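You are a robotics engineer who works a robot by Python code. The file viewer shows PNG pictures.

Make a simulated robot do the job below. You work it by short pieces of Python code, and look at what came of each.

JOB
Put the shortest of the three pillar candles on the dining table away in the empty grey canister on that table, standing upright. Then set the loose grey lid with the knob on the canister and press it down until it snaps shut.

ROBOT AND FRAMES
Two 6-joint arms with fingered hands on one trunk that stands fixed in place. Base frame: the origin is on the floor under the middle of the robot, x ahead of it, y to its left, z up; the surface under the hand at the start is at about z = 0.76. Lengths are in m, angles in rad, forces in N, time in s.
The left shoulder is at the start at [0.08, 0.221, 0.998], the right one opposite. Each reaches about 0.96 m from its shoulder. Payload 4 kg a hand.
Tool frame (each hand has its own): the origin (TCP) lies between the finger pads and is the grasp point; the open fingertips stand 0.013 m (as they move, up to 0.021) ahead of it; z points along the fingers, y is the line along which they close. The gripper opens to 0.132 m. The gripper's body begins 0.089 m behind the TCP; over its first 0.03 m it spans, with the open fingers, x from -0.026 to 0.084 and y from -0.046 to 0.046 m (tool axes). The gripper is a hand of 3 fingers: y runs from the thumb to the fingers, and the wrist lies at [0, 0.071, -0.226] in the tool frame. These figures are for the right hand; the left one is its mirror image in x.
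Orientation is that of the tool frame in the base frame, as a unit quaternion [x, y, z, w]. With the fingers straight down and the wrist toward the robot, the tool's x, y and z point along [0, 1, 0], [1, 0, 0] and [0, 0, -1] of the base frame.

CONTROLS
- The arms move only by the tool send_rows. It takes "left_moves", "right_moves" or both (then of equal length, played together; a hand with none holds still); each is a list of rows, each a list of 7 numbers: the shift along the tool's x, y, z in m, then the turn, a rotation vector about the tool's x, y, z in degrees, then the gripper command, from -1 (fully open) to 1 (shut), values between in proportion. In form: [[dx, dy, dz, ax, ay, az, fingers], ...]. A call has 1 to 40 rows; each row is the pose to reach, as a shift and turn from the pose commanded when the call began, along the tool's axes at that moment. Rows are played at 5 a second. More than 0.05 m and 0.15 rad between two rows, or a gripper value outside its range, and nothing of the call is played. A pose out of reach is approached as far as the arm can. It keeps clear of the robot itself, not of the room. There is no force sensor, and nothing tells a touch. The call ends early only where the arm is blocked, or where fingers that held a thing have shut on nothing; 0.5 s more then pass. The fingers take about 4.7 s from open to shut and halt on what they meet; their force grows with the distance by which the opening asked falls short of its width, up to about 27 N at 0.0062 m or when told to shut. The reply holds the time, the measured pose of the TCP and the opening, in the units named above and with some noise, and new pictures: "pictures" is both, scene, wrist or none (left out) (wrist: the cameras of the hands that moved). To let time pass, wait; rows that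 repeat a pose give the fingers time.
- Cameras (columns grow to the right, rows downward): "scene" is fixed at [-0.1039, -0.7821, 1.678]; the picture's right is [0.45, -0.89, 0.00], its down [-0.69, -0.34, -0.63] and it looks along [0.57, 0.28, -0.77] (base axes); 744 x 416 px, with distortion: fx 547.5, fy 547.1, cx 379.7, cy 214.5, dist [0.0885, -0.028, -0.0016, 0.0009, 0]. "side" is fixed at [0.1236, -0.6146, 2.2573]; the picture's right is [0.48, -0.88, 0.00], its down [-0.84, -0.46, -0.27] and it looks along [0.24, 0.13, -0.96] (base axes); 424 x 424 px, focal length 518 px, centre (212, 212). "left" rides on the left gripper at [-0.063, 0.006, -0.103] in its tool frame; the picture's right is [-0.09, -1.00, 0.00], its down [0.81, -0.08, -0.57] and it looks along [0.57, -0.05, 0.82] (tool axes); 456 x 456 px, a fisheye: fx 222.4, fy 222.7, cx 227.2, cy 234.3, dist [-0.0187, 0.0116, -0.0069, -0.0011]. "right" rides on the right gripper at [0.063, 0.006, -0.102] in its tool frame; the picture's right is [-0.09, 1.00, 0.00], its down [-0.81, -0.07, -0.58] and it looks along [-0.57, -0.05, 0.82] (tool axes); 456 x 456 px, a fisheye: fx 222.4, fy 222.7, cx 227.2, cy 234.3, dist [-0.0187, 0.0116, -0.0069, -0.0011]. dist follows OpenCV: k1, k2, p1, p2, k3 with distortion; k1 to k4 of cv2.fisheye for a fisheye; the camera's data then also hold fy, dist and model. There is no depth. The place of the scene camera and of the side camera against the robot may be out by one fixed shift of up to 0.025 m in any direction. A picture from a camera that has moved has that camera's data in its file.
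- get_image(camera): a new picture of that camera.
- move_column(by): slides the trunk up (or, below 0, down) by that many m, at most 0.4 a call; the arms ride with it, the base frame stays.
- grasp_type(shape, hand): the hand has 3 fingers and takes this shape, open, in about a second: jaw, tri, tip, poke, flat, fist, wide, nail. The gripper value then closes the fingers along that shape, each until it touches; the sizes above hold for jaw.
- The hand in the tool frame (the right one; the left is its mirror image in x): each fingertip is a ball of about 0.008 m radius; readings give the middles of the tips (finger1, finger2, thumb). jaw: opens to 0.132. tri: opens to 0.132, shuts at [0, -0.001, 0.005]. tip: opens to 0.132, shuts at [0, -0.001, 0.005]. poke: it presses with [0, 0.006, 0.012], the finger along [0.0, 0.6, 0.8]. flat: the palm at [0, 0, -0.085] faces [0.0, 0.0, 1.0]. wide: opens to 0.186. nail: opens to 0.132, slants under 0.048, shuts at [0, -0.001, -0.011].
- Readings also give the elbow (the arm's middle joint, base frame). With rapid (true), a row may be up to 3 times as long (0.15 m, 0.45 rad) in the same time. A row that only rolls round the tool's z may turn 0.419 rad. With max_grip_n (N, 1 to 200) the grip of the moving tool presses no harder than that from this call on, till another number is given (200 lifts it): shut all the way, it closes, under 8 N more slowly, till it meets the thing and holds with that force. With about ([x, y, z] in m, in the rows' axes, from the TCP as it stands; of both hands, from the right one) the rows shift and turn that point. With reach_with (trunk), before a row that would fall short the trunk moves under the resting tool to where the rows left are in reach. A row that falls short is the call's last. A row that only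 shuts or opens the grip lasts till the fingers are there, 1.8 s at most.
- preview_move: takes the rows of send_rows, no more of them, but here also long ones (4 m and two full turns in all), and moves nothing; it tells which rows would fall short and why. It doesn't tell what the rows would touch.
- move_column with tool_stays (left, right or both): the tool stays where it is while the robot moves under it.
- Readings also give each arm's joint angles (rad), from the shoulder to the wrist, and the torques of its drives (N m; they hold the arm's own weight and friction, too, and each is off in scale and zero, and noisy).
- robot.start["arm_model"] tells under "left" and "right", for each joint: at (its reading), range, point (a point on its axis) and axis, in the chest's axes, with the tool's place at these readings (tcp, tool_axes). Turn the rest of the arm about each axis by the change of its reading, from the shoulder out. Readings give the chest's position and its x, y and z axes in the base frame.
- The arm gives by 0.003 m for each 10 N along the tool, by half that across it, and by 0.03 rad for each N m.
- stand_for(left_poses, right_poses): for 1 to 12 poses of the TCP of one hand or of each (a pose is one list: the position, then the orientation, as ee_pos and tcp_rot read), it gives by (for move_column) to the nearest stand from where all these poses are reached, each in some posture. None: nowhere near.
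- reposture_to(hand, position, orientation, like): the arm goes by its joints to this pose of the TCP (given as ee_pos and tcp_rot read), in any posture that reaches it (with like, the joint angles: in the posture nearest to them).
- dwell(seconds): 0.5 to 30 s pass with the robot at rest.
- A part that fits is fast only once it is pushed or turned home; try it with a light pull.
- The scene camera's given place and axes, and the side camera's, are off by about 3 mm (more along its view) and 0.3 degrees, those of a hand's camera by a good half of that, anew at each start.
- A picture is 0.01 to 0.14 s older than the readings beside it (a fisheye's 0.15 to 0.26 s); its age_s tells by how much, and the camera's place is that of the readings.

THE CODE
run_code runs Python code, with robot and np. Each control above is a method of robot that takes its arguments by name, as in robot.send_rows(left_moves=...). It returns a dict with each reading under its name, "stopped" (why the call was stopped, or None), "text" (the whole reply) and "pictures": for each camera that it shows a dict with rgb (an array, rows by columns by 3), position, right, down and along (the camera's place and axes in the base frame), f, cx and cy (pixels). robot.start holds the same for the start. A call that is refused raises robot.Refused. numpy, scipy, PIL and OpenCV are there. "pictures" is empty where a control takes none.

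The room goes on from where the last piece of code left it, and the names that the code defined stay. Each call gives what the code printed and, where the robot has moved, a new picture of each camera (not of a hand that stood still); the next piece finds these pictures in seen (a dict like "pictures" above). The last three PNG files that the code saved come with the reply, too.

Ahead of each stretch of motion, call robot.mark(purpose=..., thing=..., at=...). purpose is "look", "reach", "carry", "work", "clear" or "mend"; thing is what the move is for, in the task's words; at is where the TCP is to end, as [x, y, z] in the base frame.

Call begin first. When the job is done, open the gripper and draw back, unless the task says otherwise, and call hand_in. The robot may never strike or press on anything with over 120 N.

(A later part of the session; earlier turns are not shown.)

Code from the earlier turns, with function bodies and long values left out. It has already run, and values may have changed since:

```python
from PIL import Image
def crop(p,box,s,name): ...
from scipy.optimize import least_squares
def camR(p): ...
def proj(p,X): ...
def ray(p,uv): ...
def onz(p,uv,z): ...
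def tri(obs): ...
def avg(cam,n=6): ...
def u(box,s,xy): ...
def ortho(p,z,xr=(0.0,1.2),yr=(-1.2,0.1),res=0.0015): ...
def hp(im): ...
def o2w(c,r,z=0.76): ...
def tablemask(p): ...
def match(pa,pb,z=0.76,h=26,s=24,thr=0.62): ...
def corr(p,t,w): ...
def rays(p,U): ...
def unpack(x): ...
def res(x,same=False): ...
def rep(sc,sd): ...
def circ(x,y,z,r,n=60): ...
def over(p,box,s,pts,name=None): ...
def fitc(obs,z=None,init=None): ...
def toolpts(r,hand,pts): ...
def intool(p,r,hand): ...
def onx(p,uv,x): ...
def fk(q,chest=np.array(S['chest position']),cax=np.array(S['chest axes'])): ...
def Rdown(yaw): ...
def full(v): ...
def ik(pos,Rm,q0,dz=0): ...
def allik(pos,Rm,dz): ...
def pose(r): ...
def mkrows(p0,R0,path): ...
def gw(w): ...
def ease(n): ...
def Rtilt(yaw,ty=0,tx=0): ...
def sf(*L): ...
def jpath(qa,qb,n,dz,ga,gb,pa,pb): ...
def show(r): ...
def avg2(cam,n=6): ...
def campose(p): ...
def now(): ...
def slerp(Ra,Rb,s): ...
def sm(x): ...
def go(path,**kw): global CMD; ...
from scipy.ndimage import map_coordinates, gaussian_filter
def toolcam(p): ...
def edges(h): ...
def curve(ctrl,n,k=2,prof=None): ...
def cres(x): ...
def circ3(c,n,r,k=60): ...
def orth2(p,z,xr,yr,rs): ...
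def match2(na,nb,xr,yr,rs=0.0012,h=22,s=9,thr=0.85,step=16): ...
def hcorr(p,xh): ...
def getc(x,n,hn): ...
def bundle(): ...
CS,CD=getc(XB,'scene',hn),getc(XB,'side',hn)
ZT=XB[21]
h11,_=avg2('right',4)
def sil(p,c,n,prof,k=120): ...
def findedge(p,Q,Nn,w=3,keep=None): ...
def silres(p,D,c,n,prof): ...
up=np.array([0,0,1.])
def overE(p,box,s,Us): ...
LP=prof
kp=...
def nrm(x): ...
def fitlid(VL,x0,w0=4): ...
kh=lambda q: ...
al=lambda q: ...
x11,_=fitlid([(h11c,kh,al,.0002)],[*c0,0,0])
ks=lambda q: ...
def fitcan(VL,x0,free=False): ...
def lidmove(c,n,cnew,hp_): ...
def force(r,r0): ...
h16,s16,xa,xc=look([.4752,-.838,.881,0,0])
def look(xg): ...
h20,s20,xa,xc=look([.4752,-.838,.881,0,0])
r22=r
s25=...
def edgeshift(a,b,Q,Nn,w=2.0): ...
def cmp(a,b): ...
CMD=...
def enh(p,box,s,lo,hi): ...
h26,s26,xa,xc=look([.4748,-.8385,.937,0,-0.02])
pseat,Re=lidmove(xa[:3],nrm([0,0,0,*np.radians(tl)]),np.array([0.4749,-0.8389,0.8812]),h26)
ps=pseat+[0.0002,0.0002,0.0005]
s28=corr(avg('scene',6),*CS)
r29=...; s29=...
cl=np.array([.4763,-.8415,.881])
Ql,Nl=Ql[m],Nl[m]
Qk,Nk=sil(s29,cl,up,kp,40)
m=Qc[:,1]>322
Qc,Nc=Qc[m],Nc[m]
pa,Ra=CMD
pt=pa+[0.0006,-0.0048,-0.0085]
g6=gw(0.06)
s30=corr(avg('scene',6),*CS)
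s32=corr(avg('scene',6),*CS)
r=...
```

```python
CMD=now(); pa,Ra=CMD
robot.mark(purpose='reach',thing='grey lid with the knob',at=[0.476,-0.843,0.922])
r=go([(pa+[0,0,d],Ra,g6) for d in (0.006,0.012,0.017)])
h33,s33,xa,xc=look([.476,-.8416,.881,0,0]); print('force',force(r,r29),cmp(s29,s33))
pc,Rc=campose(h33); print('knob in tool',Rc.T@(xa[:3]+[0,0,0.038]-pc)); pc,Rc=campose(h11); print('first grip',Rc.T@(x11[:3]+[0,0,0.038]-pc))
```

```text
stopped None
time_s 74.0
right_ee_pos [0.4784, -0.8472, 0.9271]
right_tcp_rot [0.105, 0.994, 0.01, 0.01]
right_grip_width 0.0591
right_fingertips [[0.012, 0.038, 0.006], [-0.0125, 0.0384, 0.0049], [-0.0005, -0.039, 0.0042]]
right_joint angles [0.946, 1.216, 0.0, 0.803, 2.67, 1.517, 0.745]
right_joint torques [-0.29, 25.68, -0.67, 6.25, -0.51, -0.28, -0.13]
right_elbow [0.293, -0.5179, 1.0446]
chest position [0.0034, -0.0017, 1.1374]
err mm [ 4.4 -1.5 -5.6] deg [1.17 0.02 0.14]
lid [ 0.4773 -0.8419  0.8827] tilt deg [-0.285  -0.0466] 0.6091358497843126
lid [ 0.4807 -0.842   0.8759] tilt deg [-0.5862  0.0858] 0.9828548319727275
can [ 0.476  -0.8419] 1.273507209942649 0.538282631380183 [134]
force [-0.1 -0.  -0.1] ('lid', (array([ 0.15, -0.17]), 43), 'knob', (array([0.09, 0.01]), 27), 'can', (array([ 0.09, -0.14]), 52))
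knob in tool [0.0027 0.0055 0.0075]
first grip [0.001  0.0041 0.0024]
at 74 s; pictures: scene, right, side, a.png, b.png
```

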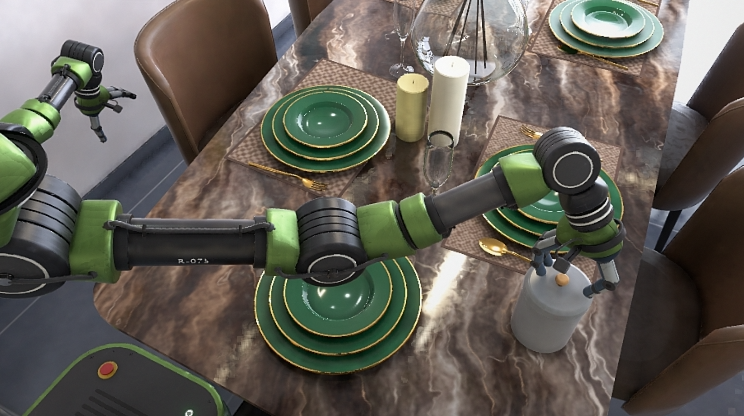

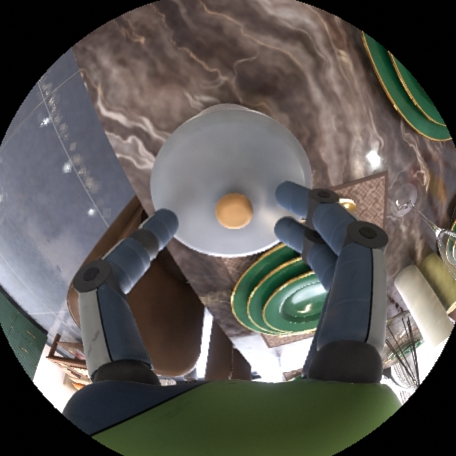

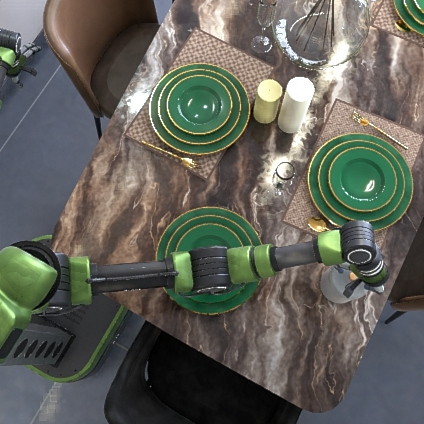

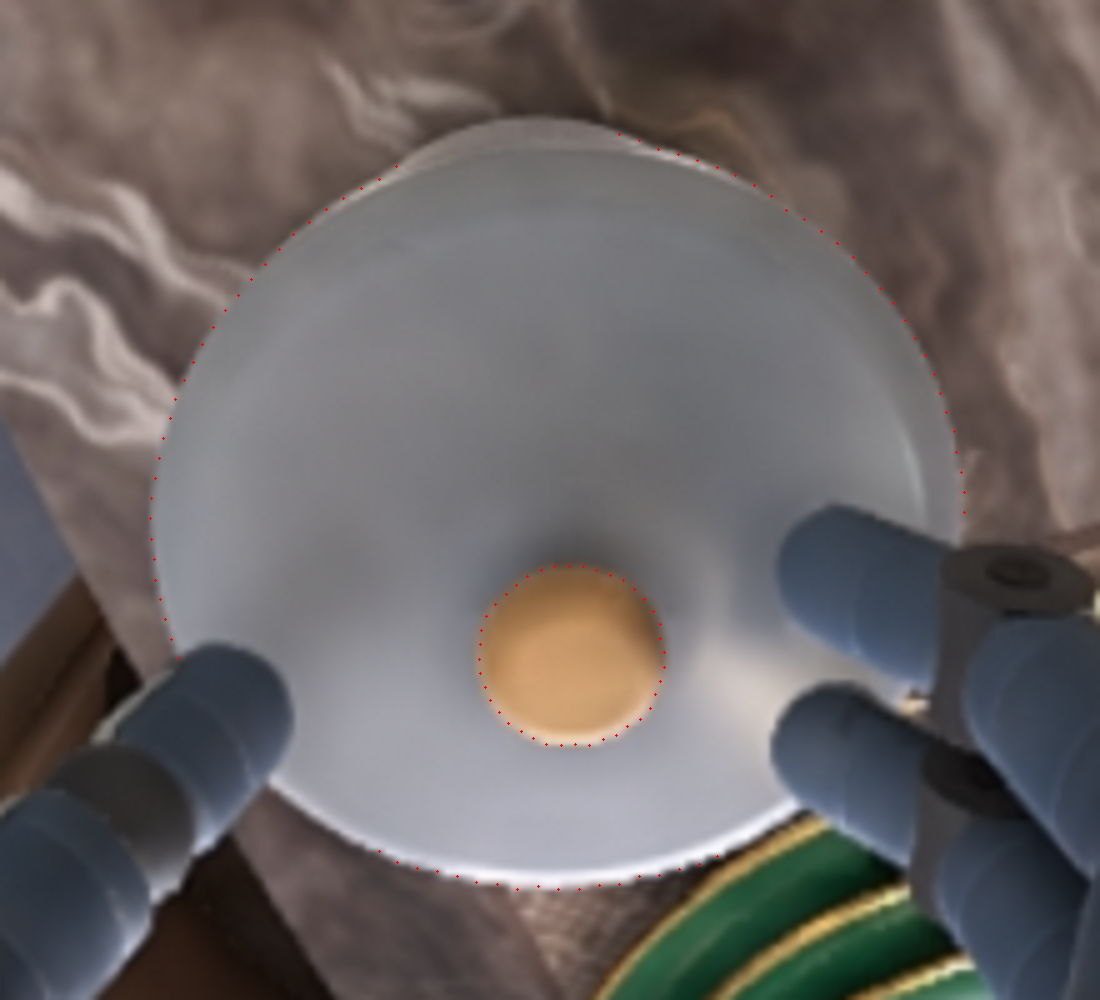

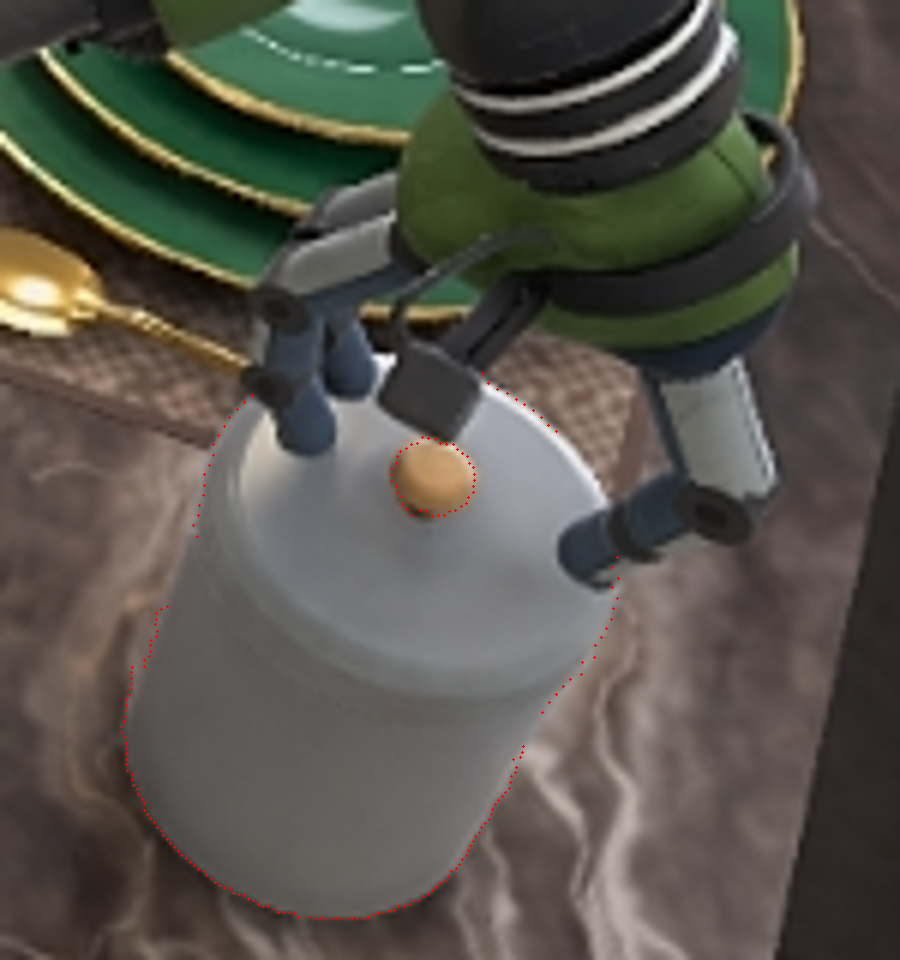

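```python
CMD=campose(h33); pa,Ra=CMD
pk_=pa+Ra@np.array([0.0022,0.002,0.0045])
robot.mark(purpose='reach',thing='grey lid with the knob',at=list(map(float,pk_)))
r=go([(pk_,Ra,gw(0.054)),(pk_,Ra,gw(0.026))])
r34=r
r=go([(pk_,Ra,1.0)],max_grip_n=5)
h35,s35,xa,xc=look([.476,-.8416,.881,0,0]); print('force',force(r,r34),cmp(s33,s35))
```

```text
stopped None
time_s 75.7
right_ee_pos [0.4749, -0.8437, 0.9213]
right_tcp_rot [0.105, 0.994, 0.01, 0.01]
right_grip_width 0.022
right_fingertips [[0.0122, 0.0165, 0.0043], [-0.012, 0.0166, 0.0044], [0.0004, -0.0153, 0.0027]]
right_joint angles [0.946, 1.192, 0.0, 0.834, 2.67, 1.525, 0.742]
right_joint torques [-0.46, 25.49, -0.87, 5.74, -0.55, -0.27, -0.01]
right_elbow [0.2909, -0.5152, 1.0356]
chest position [0.0032, -0.0015, 1.1375]
err mm [-0.9  1.8 -1.6] deg [0.08 0.   0.1 ]
stopped None
time_s 76.4
right_ee_pos [0.4755, -0.8432, 0.9204]
right_tcp_rot [0.105, 0.994, 0.01, 0.01]
right_grip_width 0.0206
right_fingertips [[0.0122, 0.0165, 0.0043], [-0.0121, 0.0166, 0.0038], [0.0006, -0.0165, 0.0031]]
right_joint angles [0.946, 1.192, 0.0, 0.834, 2.67, 1.525, 0.742]
right_joint torques [-0.48, 25.25, -0.72, 6.34, -0.59, -0.22, -0.08]
right_elbow [0.2909, -0.5152, 1.0356]
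chest position [0.0033, -0.0017, 1.1375]
err mm [-1.   1.5 -2.1] deg [0.08 0.03 0.1 ]
lid [ 0.477  -0.841   0.8812] tilt deg [-0.3351 -0.1569] 0.6368620900428726
lid [ 0.4788 -0.8416  0.8787] tilt deg [0.1814 0.2075] 1.1043142659831104
can [ 0.476  -0.8419] 1.327930256249388 0.46654845533564604 [133]
force [-0.2  0.3  0.2] ('lid', (array([-0.07, -0.05]), 39), 'knob', (array([ 0.09, -0.08]), 5), 'can', (array([-0., -0.]), 53))
at 76 s; pictures: scene, right, side, a.png, b.png
```

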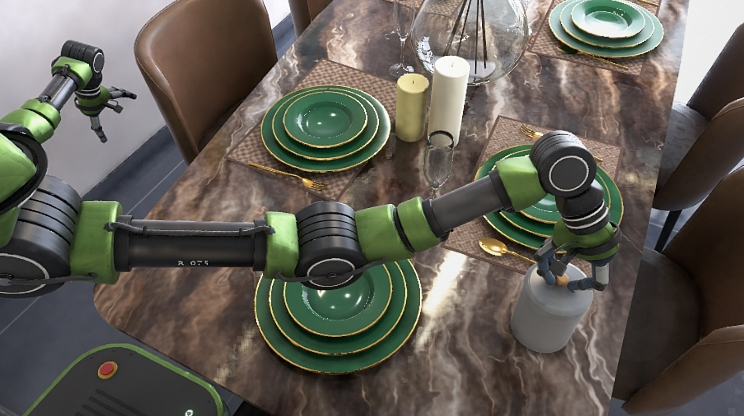

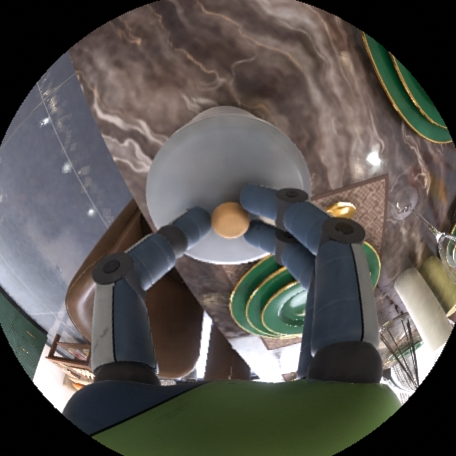

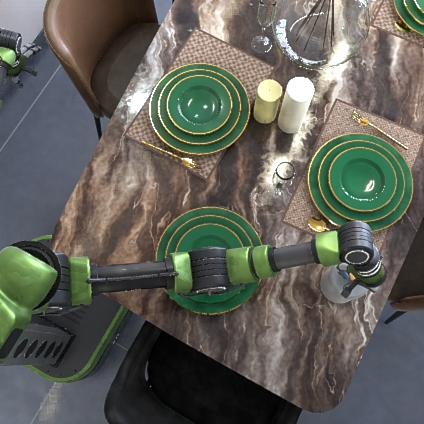

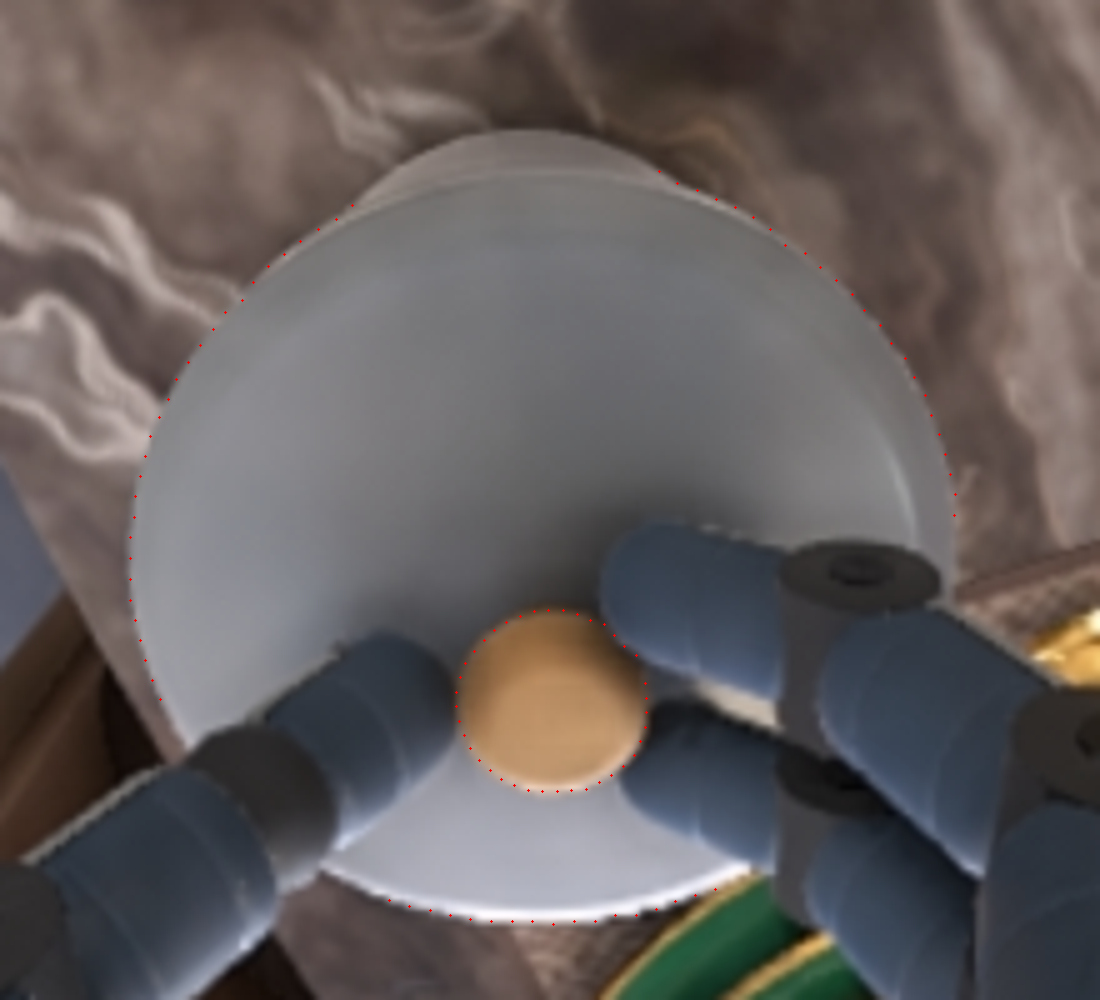

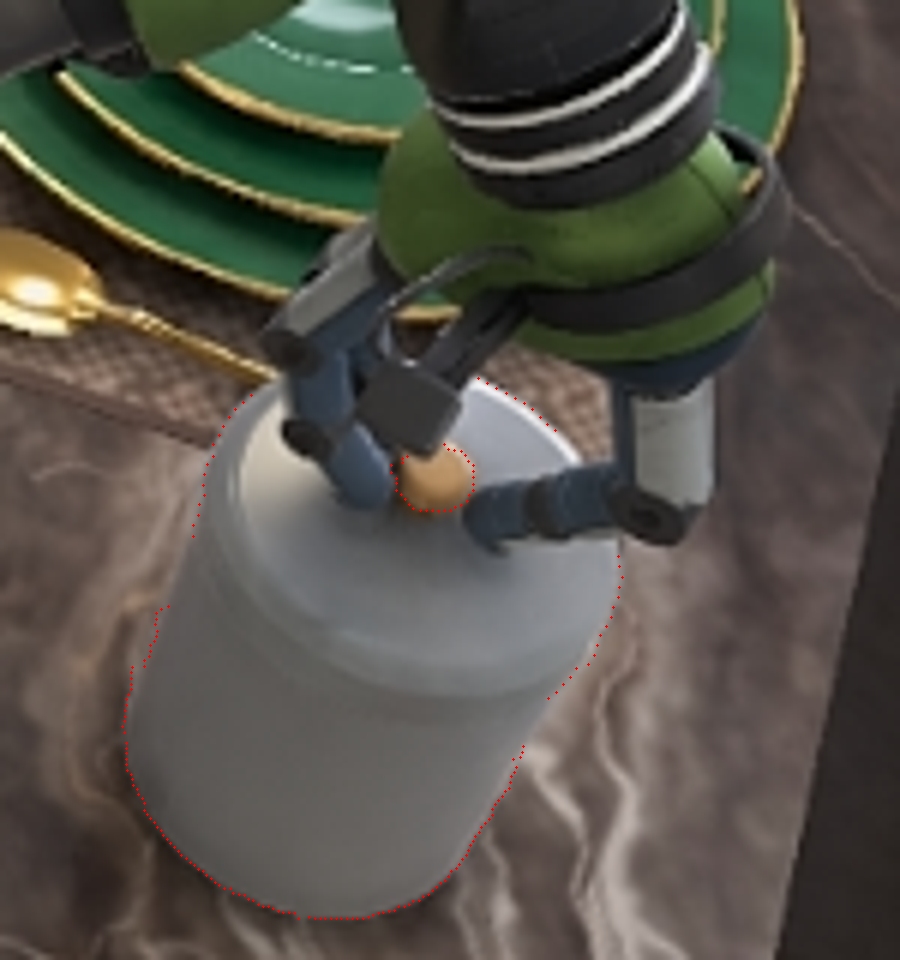

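```python
robot.mark(purpose='work',thing='grey lid with the knob',at=list(map(float,pk_+[0,0,0.003])))
steps=[]
for d in (0.0012,0.0024,0.0036):
    r=robot.send_rows(right_moves=mkrows(*CMD,[(pk_+[0,0,d],Ra,1.0)])); CMD=(pk_+[0,0,d],Ra)
    s=corr(avg('scene',6),*CS); c_=cmp(s35,s); F=force(r,r34); steps.append((d,r,s))
    print(d,r['stopped'],r['time_s'],r['right_fingertips'],r['right_joint torques'],F,((now()[0]-CMD[0])*1000).round(1),c_)
    if np.abs(c_[1][0][1])>0.3 or F[2]>2.6: break
h36,s36,xa,xc=look([.476,-.8416,.881,0,0])
```

```text
0.0012 None 77.2 [[0.0114, 0.0162, 0.0053], [-0.0116, 0.0163, 0.0058], [0.0006, -0.0165, 0.0031]] [-0.36, 25.67, -0.68, 6.49, -0.58, -0.17, -0.11] [-0.5  0.5  0.8] [-1.6  1.8 -2.3] ('lid', (array([-0.04,  0.22]), 49), 'knob', (array([-0.09,  0.16]), 28), 'can', (array([-0.,  0.]), 51))
0.0024 None 78.5 [[0.0123, 0.0146, 0.005], [-0.0118, 0.0145, 0.0048], [0.0003, -0.0159, 0.0024]] [-1.19, 25.91, -0.73, 6.52, -0.46, -0.14, -0.05] [0.3 1.2 1.1] [ 0.1  1.7 -1.1] ('lid', (array([ 0.25, -0.51]), 45), 'knob', (array([-0.12, -1.2 ]), 20), 'can', (array([-0., -0.]), 51))
lid [ 0.4778 -0.841   0.8841] tilt deg [ 0.1093 -0.153 ] 0.6913282054722344
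lid [ 0.4788 -0.8416  0.8804] tilt deg [0.5686 0.4835] 1.0012159543018277
can [ 0.476  -0.8419] 1.290644226961101 0.42557378393875045 [133]
at 79 s; pictures: scene, right, side, a.png, b.png
```

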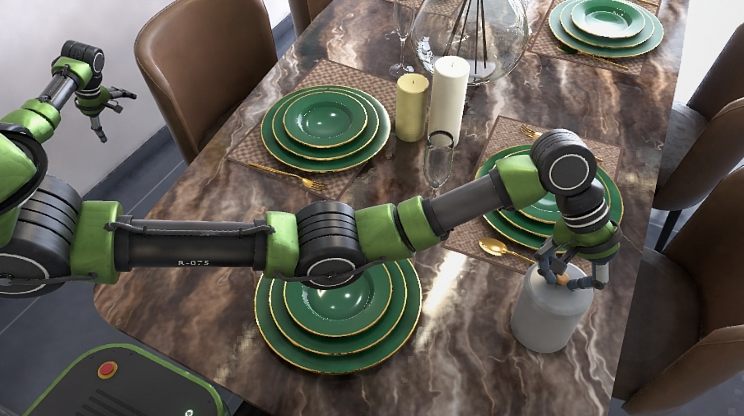

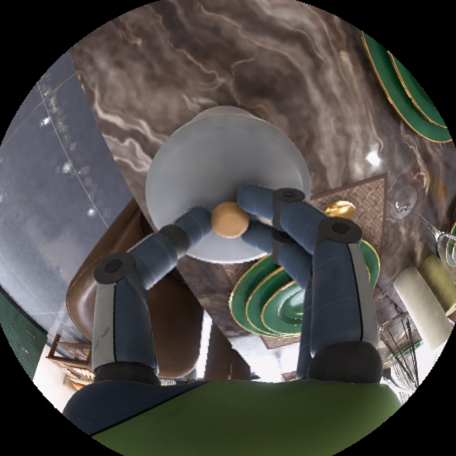

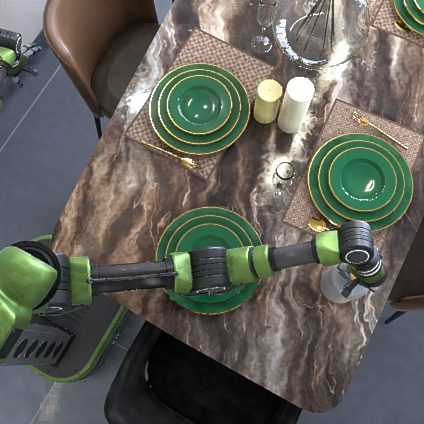

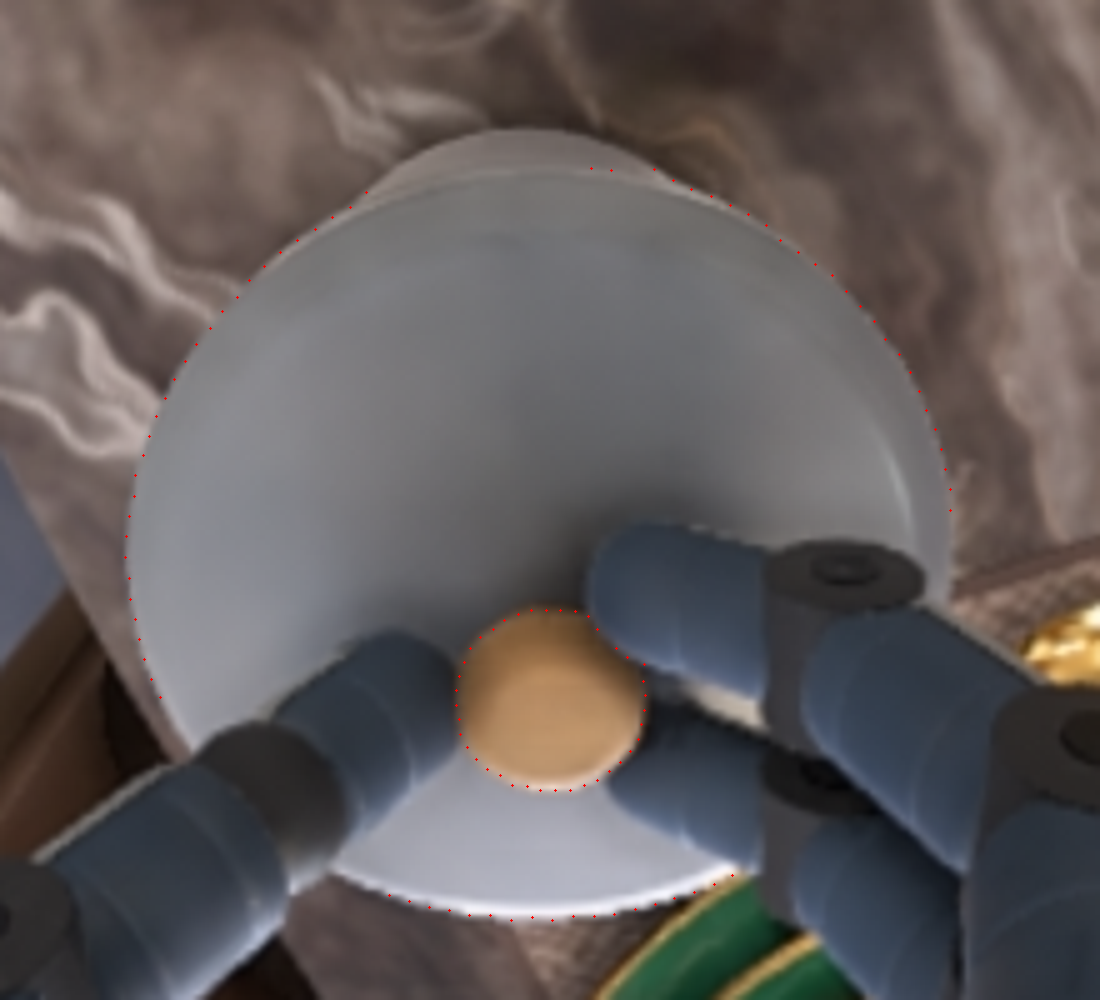

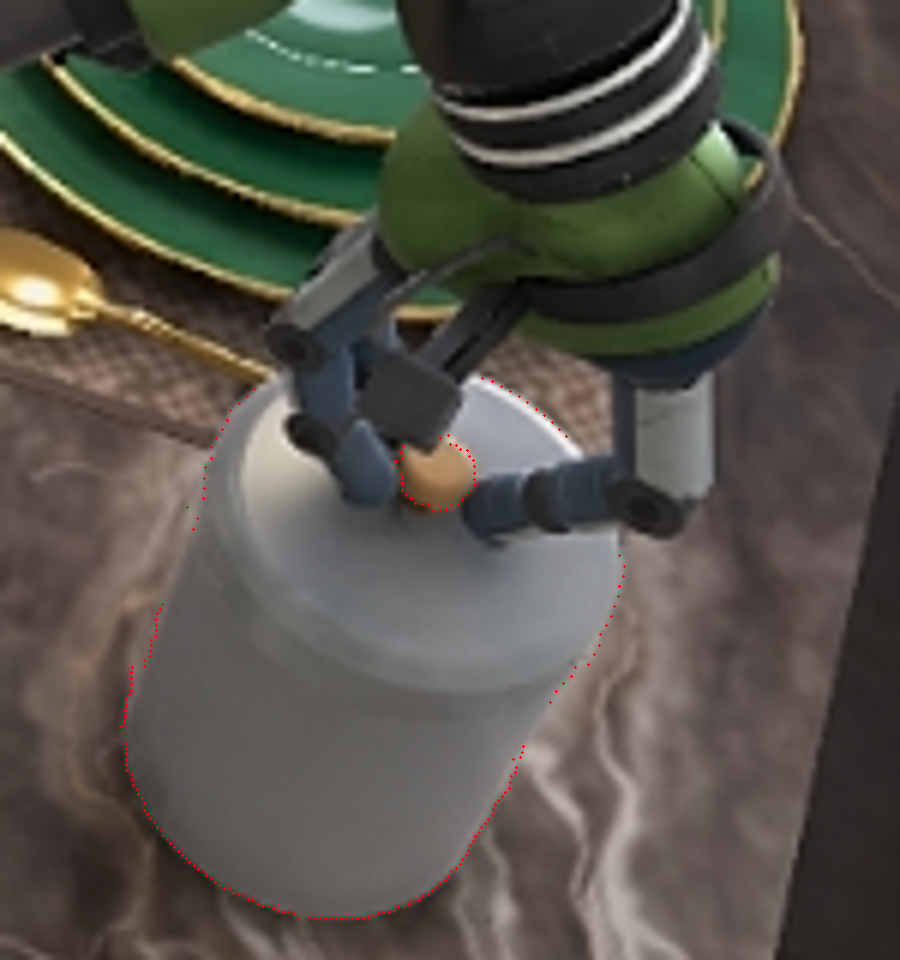

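```python
def edgeshift2(a,b,Q,Nn,off,w=2.0):
    A=np.asarray(a['rgb'],float); B=np.asarray(b['rgb'],float); ts=np.arange(-w,w+.01,0.25); out=[]
    for q,nn in zip(Q,Nn):
        def pr(I,d): 
            v=np.stack([map_coordinates(I[...,c],(q+(ts+d)[:,None]*nn).T[::-1],order=1) for c in range(3)],1); return v-v.mean(0)
        va=pr(A,0); ds=np.arange(-1.2,1.21,0.04)+nn@off
        cc=[(va*vb).sum()/np.sqrt((va*va).sum()*(vb*vb).sum()+1e-9) for vb in (pr(B,d) for d in ds)]
        i=int(np.argmax(cc))
        if cc[i]>0.96 and va.std()>7 and 0<i<len(ds)-1: out.append((*nn,ds[i]))
    out=np.array(out); f=least_squares(lambda x:(out[:,:2]@x-out[:,2])/0.1,off,loss='cauchy'); return f.x.round(2),len(out)
for n,b,off in (('s16',s16,[-2,-.7]),('s20',s20,[-1.9,-.5]),('s25',s25,[-1.8,-.4]),('s28',s28,[-1.5,-.5]),('s33',s33,[0,0.])):
    l,k_,c_=[edgeshift2(s29,b,Q,N_,np.array(off,float)) for Q,N_ in ((Ql,Nl),(Qk,Nk),(Qc,Nc))]
    print(n,l,k_,c_,'rel',l[0]-c_[0])
Image.fromarray(np.hstack([enh(s,(505,245,605,360),7,60,170) for s in (s26,s33)])).save('a.png')
```

```text
s16 (array([-2.2 , -0.65]), 32) (array([-3.1 , -0.96]), 2) (array([-2.06, -0.9 ]), 44) rel [-0.14  0.25]
s20 (array([-2.29, -0.54]), 32) (array([-2.64, -0.61]), 5) (array([-1.82, -0.69]), 44) rel [-0.47  0.15]
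s25 (array([-2.  , -0.34]), 34) (array([-1.05,  0.55]), 6) (array([-1.74, -0.48]), 45) rel [-0.26  0.14]
s28 (array([-1.24, -0.57]), 34) (array([-1.61, -0.62]), 7) (array([-1.78, -0.36]), 46) rel [ 0.54 -0.21]
s33 (array([ 0.15, -0.16]), 41) (array([0.1 , 0.05]), 30) (array([ 0.09, -0.14]), 52) rel [ 0.06 -0.02]
at 79 s; pictures: a.png
```

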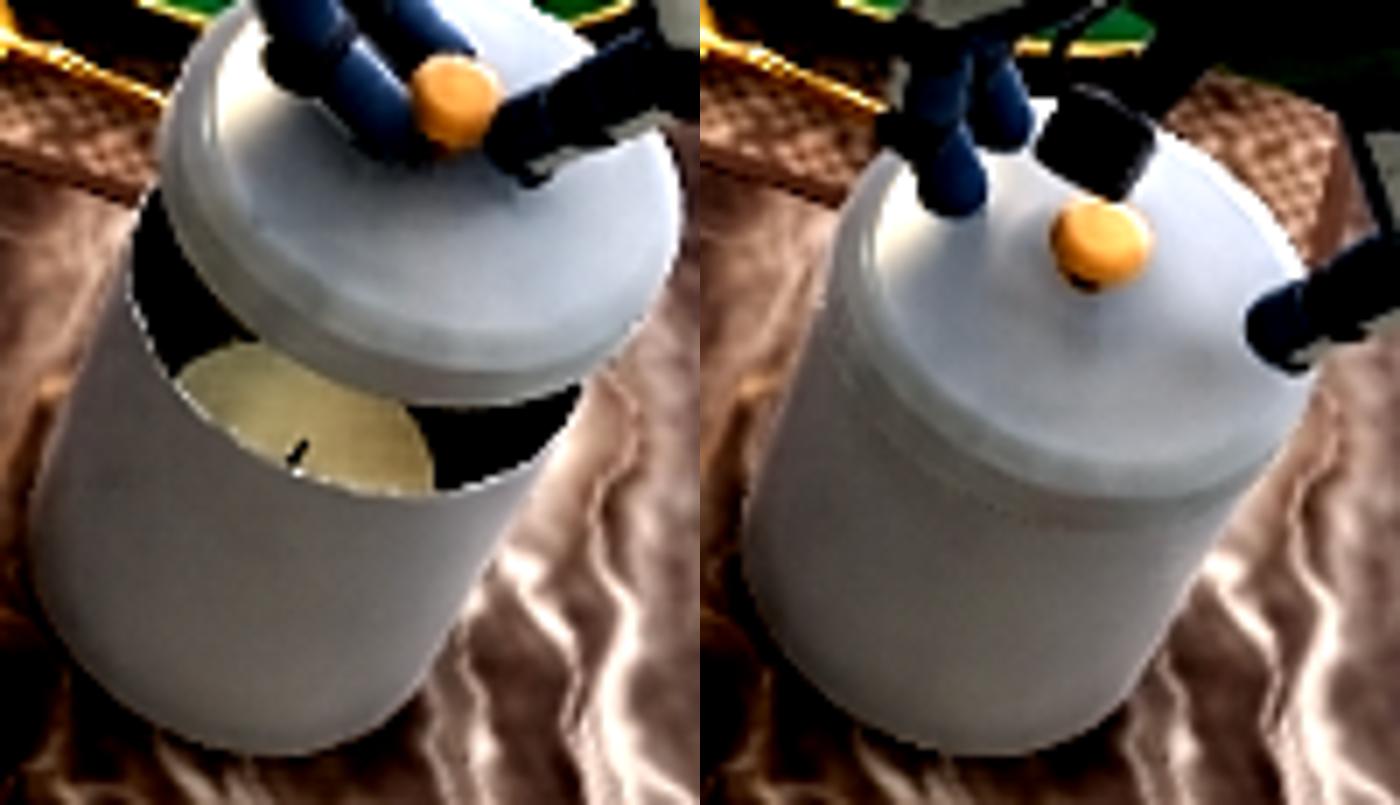

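```python
pa,Ra=CMD
robot.mark(purpose='work',thing='grey lid with the knob',at=list(map(float,pk_)))
r=go([(pa+np.array([0,0,0.036])*s,Ra,1.0) for s in (0.1,0.27,0.5,0.78,1)],max_grip_n=8)
r37=r
h37,s37,xa,xc=look([.4765,-.8416,.92,0,0])
```

```text
stopped None
time_s 80.1
right_ee_pos [0.4754, -0.8437, 0.96]
right_tcp_rot [0.105, 0.994, 0.01, 0.01]
right_grip_width 0.0164
right_fingertips [[0.0123, 0.0146, 0.005], [-0.0118, 0.0145, 0.0048], [-0.0002, -0.0147, 0.0032]]
right_joint angles [0.944, 1.257, 0.0, 0.82, 2.67, 1.569, 0.719]
right_joint torques [-1.0, 25.94, -0.66, 6.45, -0.59, -0.16, -0.11]
right_elbow [0.2975, -0.5185, 1.0536]
chest position [0.0034, -0.0019, 1.1375]
err mm [-1.5  1.4 -1.4] deg [ 0.03 -0.06  0.07]
lid [ 0.4764 -0.8417  0.9201] tilt deg [-0.1868  1.0302] 0.6563698635755552
lid [ 0.478  -0.8415  0.919 ] tilt deg [-0.2597  1.2466] 1.0005061704029008
can [ 0.476  -0.8419] 1.325536038113221 0.39397567712362125 [134]
at 80 s; pictures: scene, right, side, a.png, b.png
```

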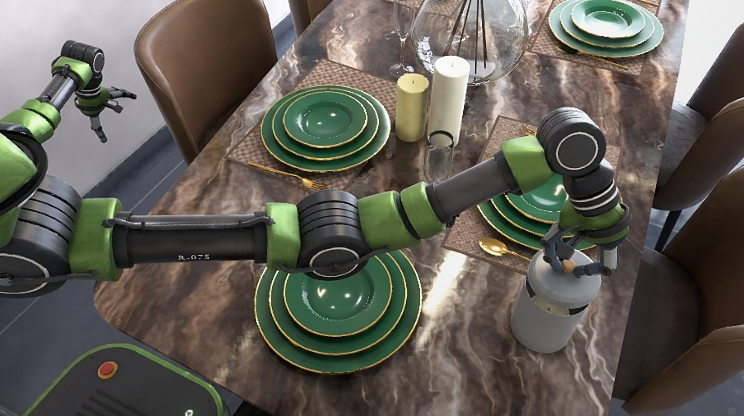

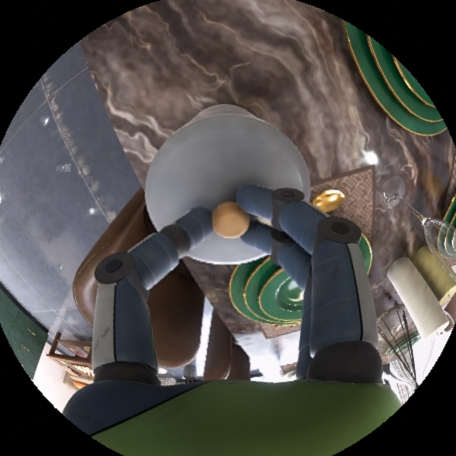

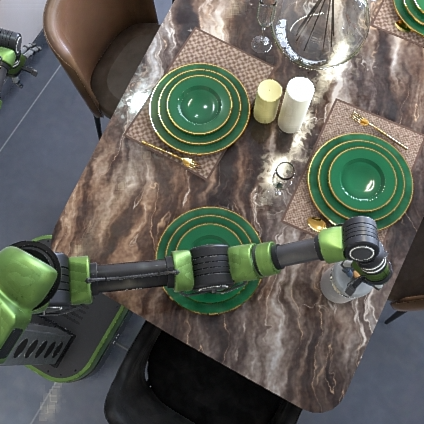

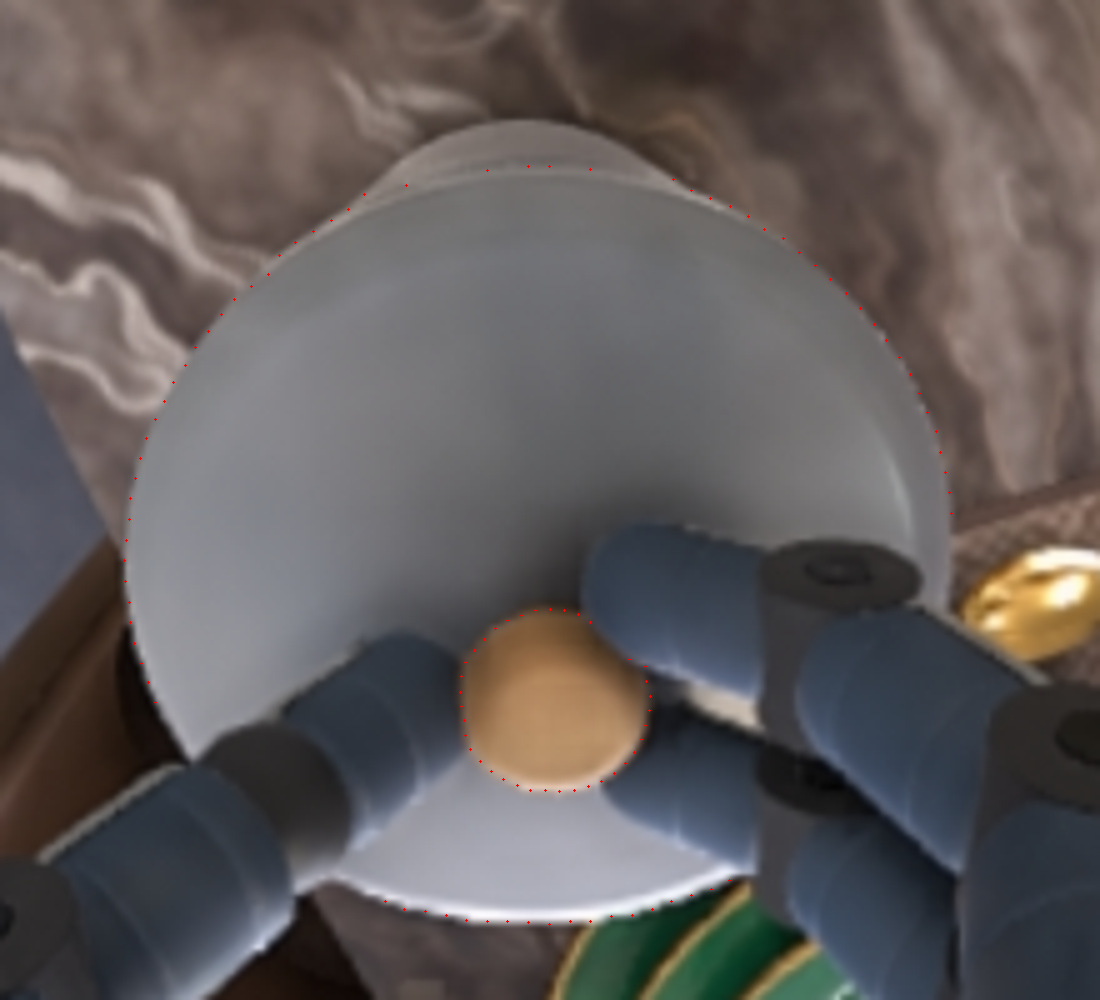

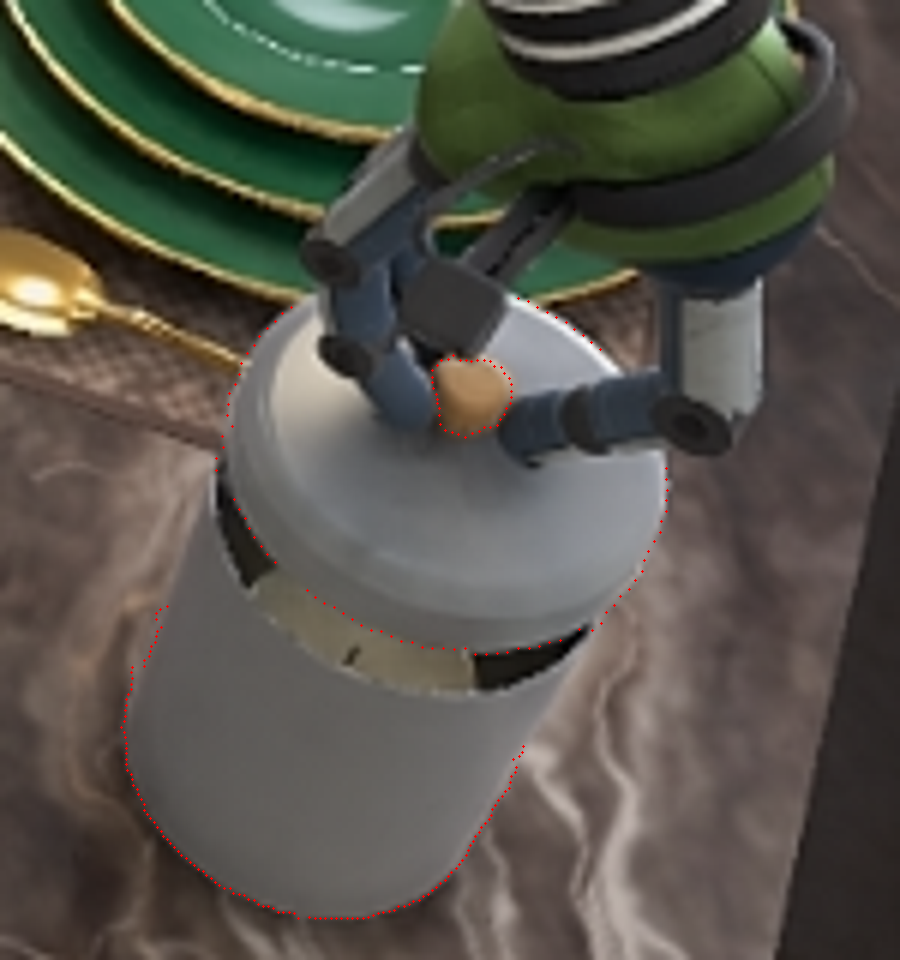

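```python
pa,Ra=CMD
ps,Re=lidmove(xa[:3],nrm([0,0,0,*np.radians([0.0,0.9])]),np.array([xa[0]-0.0002,xa[1]-0.0001,0.8822]),h37)
robot.mark(purpose='carry',thing='grey lid with the knob',at=list(map(float,ps)))
r=go([(pa+(ps-pa)*[min(1,3*s),min(1,3*s),s],slerp(Ra,Re,min(1,3*s)),1.0) for s in (0.15,0.35,0.52,0.65,0.78,0.9,1.0)])
print('force',force(r,r37))
h38,s38,xa,xc=look([.4762,-.8416,.882,0,0])
assert xa[2]<0.885
pc,Rc=campose(h38)
pt=ps+np.array([xa[0]-0.0008-pc[0],xa[1]-0.0008-pc[1],0.9148-pc[2]])
robot.mark(purpose='work',thing='grey lid with the knob',at=[0.476,-0.842,0.914])
r=go([(ps,Re,gw(0.03)),(ps,Re,g6)])
r39=r; h39,s39,xa,xc=look([.4762,-.8416,.882,0,0]); print(cmp(s33,s39))
r=go([(ps+(pt-ps)*[1,1,0.4],Re,g6),(pt+[0,0,-0.0025],Re,g6)],max_grip_n=200)
s40=corr(avg('scene',6),*CS); print('force',force(r,r39),cmp(s39,s40))
```

```text
stopped None
time_s 82.1
right_ee_pos [0.4742, -0.8455, 0.9251]
right_tcp_rot [0.104, 0.994, 0.016, 0.011]
right_grip_width 0.0167
right_fingertips [[0.0123, 0.0146, 0.005], [-0.0118, 0.0145, 0.0048], [-0.0002, -0.0147, 0.0032]]
right_joint angles [0.951, 1.206, 0.0, 0.817, 2.683, 1.529, 0.74]
right_joint torques [-1.06, 26.19, -0.78, 6.38, -0.67, -0.17, -0.04]
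right_elbow [0.2922, -0.5172, 1.0399]
chest position [0.0034, -0.0018, 1.1375]
err mm [-2.8  1.6 -0.9] deg [ 0.1  -0.23 -0.02]
force [0.1 0.  0.2]
lid [ 0.4751 -0.8413  0.8829] tilt deg [-0.6341 -0.1434] 0.6851983173367364
lid [ 0.4785 -0.842   0.8809] tilt deg [-0.4272  0.7315] 1.1491833993213196
can [ 0.476  -0.8419] 1.323134437817078 0.43844636155062716 [133]
stopped None
time_s 83.9
right_ee_pos [0.4744, -0.8453, 0.9251]
right_tcp_rot [0.104, 0.994, 0.016, 0.011]
right_grip_width 0.06
right_fingertips [[0.0113, 0.0376, 0.0048], [-0.0117, 0.0378, 0.0052], [-0.0004, -0.0397, 0.0038]]
right_joint angles [0.949, 1.206, 0.0, 0.817, 2.681, 1.529, 0.74]
right_joint torques [-0.58, 25.64, -0.75, 6.3, -0.51, -0.21, -0.04]
right_elbow [0.2922, -0.5172, 1.0399]
chest position [0.0033, -0.0018, 1.1375]
err mm [-2.6  1.8 -0.9] deg [ 0.11 -0.24 -0.02]
lid [ 0.4751 -0.8416  0.8819] tilt deg [-0.3431 -0.0121] 0.6716654243518922
lid [ 0.48   -0.8423  0.8776] tilt deg [-0.4767  0.0614] 1.097843913253251
can [ 0.476  -0.8419] 1.3374127891853846 0.5309606089570068 [133]
('lid', (array([ 0.36, -0.27]), 41), 'knob', (array([ 0.26, -0.57]), 20), 'can', (array([-0.01, -0.  ]), 53))
stopped None
time_s 84.7
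right_ee_pos [0.4758, -0.8421, 0.9166]
right_tcp_rot [0.106, 0.994, 0.012, 0.013]
right_grip_width 0.0599
right_fingertips [[0.0113, 0.0376, 0.0048], [-0.0117, 0.0378, 0.0052], [-0.0003, -0.039, 0.0042]]
right_joint angles [0.948, 1.185, 0.0, 0.834, 2.677, 1.522, 0.745]
right_joint torques [-1.23, 20.94, -0.8, 4.2, -0.18, 0.24, -0.07]
right_elbow [0.2911, -0.5133, 1.03]
chest position [0.0033, -0.0007, 1.1372]
err mm [-1.4  1.1  3.1] deg [ 0.51 -0.43  0.04]
force [ 0.4  1.  -6.1] ('lid', (array([-0.01,  0.02]), 41), 'knob', (array([0.02, 0.05]), 27), 'can', (array([ 0., -0.]), 52))
at 85 s; pictures: scene, right, side, a.png, b.png
```

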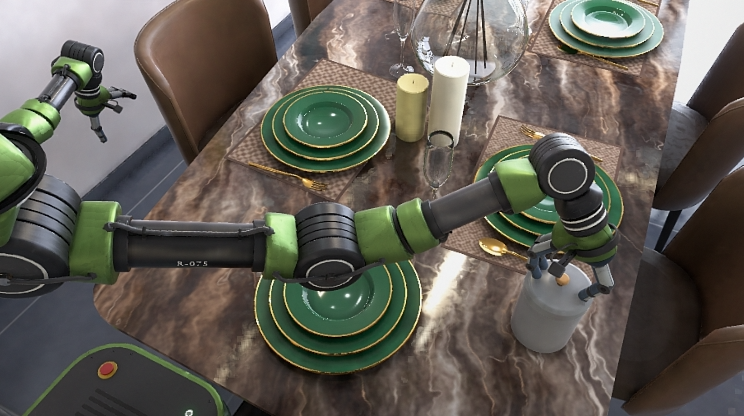

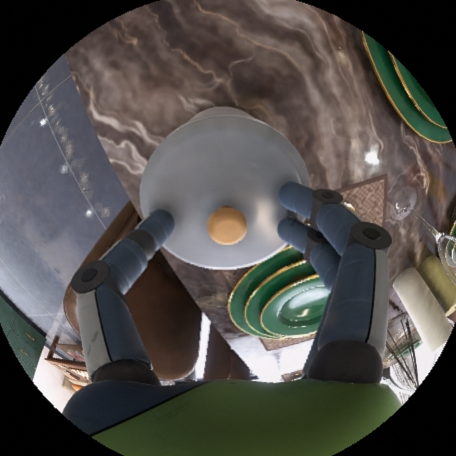

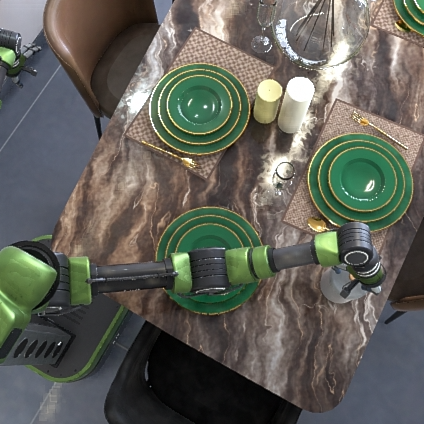

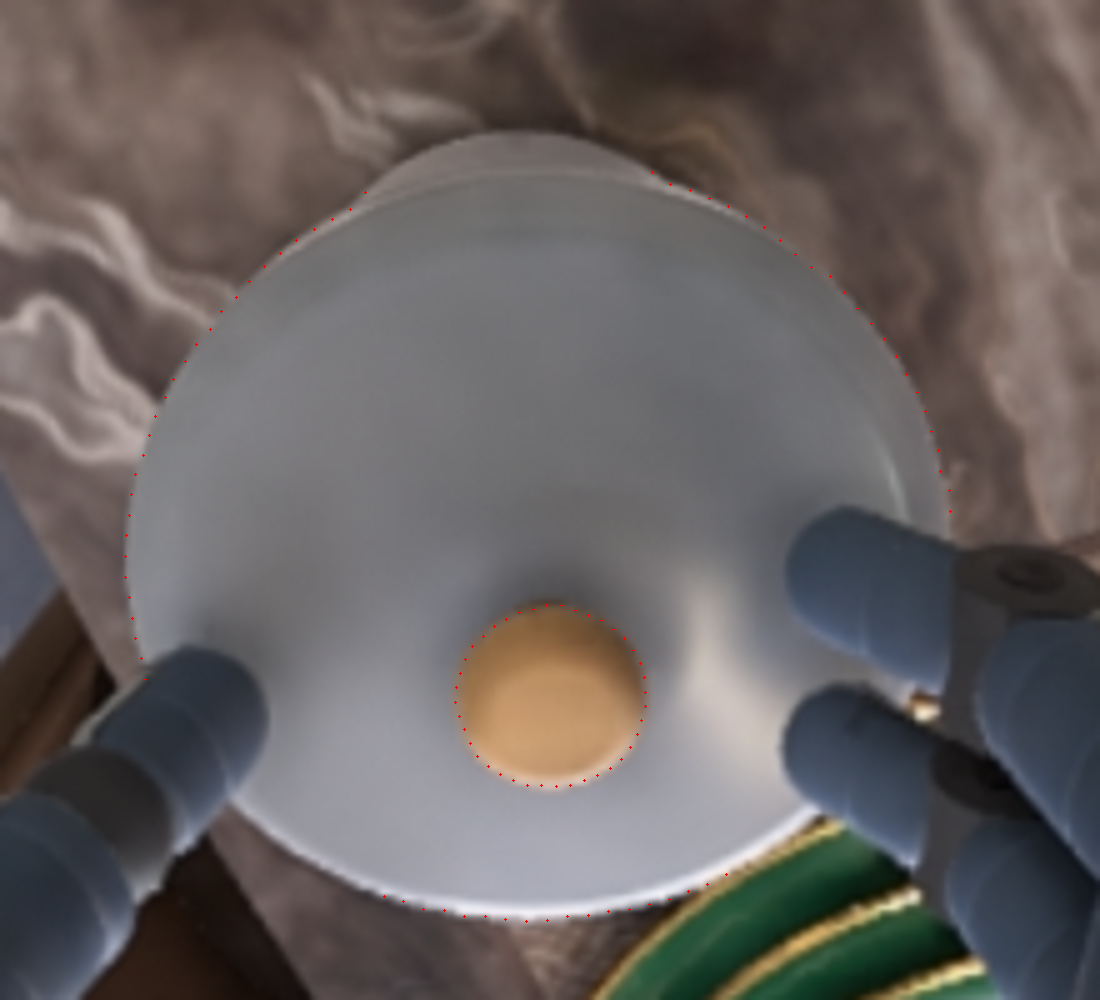

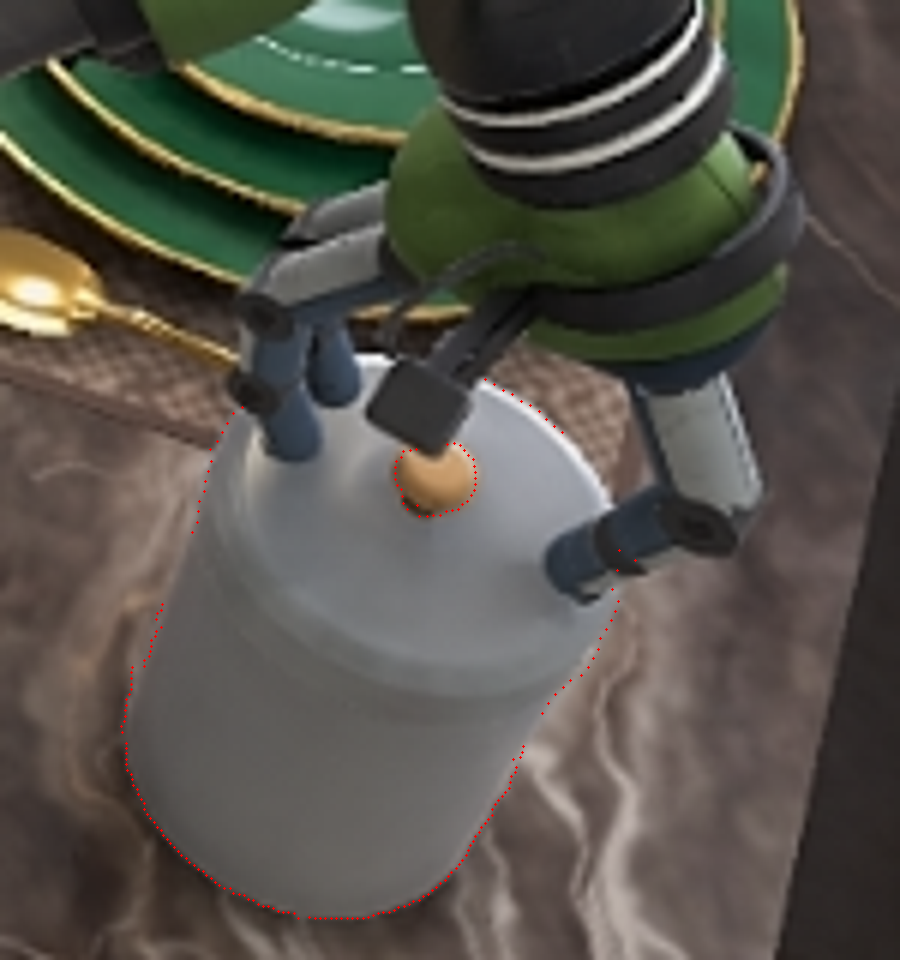

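```python
def step(offs,ref,g=None):
    global CMD,r
    path=[(pt+np.array(o)/1000,Re,g6 if g is None else g) for o in offs]
    r=robot.send_rows(right_moves=mkrows(*CMD,path)); CMD=(path[-1][0],Re)
    s=corr(avg('scene',8),*CS)
    print(offs[-1],r['stopped'],r['time_s'],'F',force(r,r39),((now()[0]-pt)*1000).round(1),cmp(ref,s)); return s
robot.mark(purpose='work',thing='grey lid with the knob',at=[0.475,-0.840,0.916])
s41=step([(0,0,-0.7),(-0.6,1.0,-0.7),(-1.2,2.0,-0.7)],s40)
```

```text
(-1.2, 2.0, -0.7) None 85.9 F [-2.2  2.  -5.3] [-2.8  2.1  1.4] ('lid', (array([-0.,  0.]), 46), 'knob', (array([0.04, 0.17]), 30), 'can', (array([-0.01,  0.01]), 52))
at 86 s; pictures: scene, side
```

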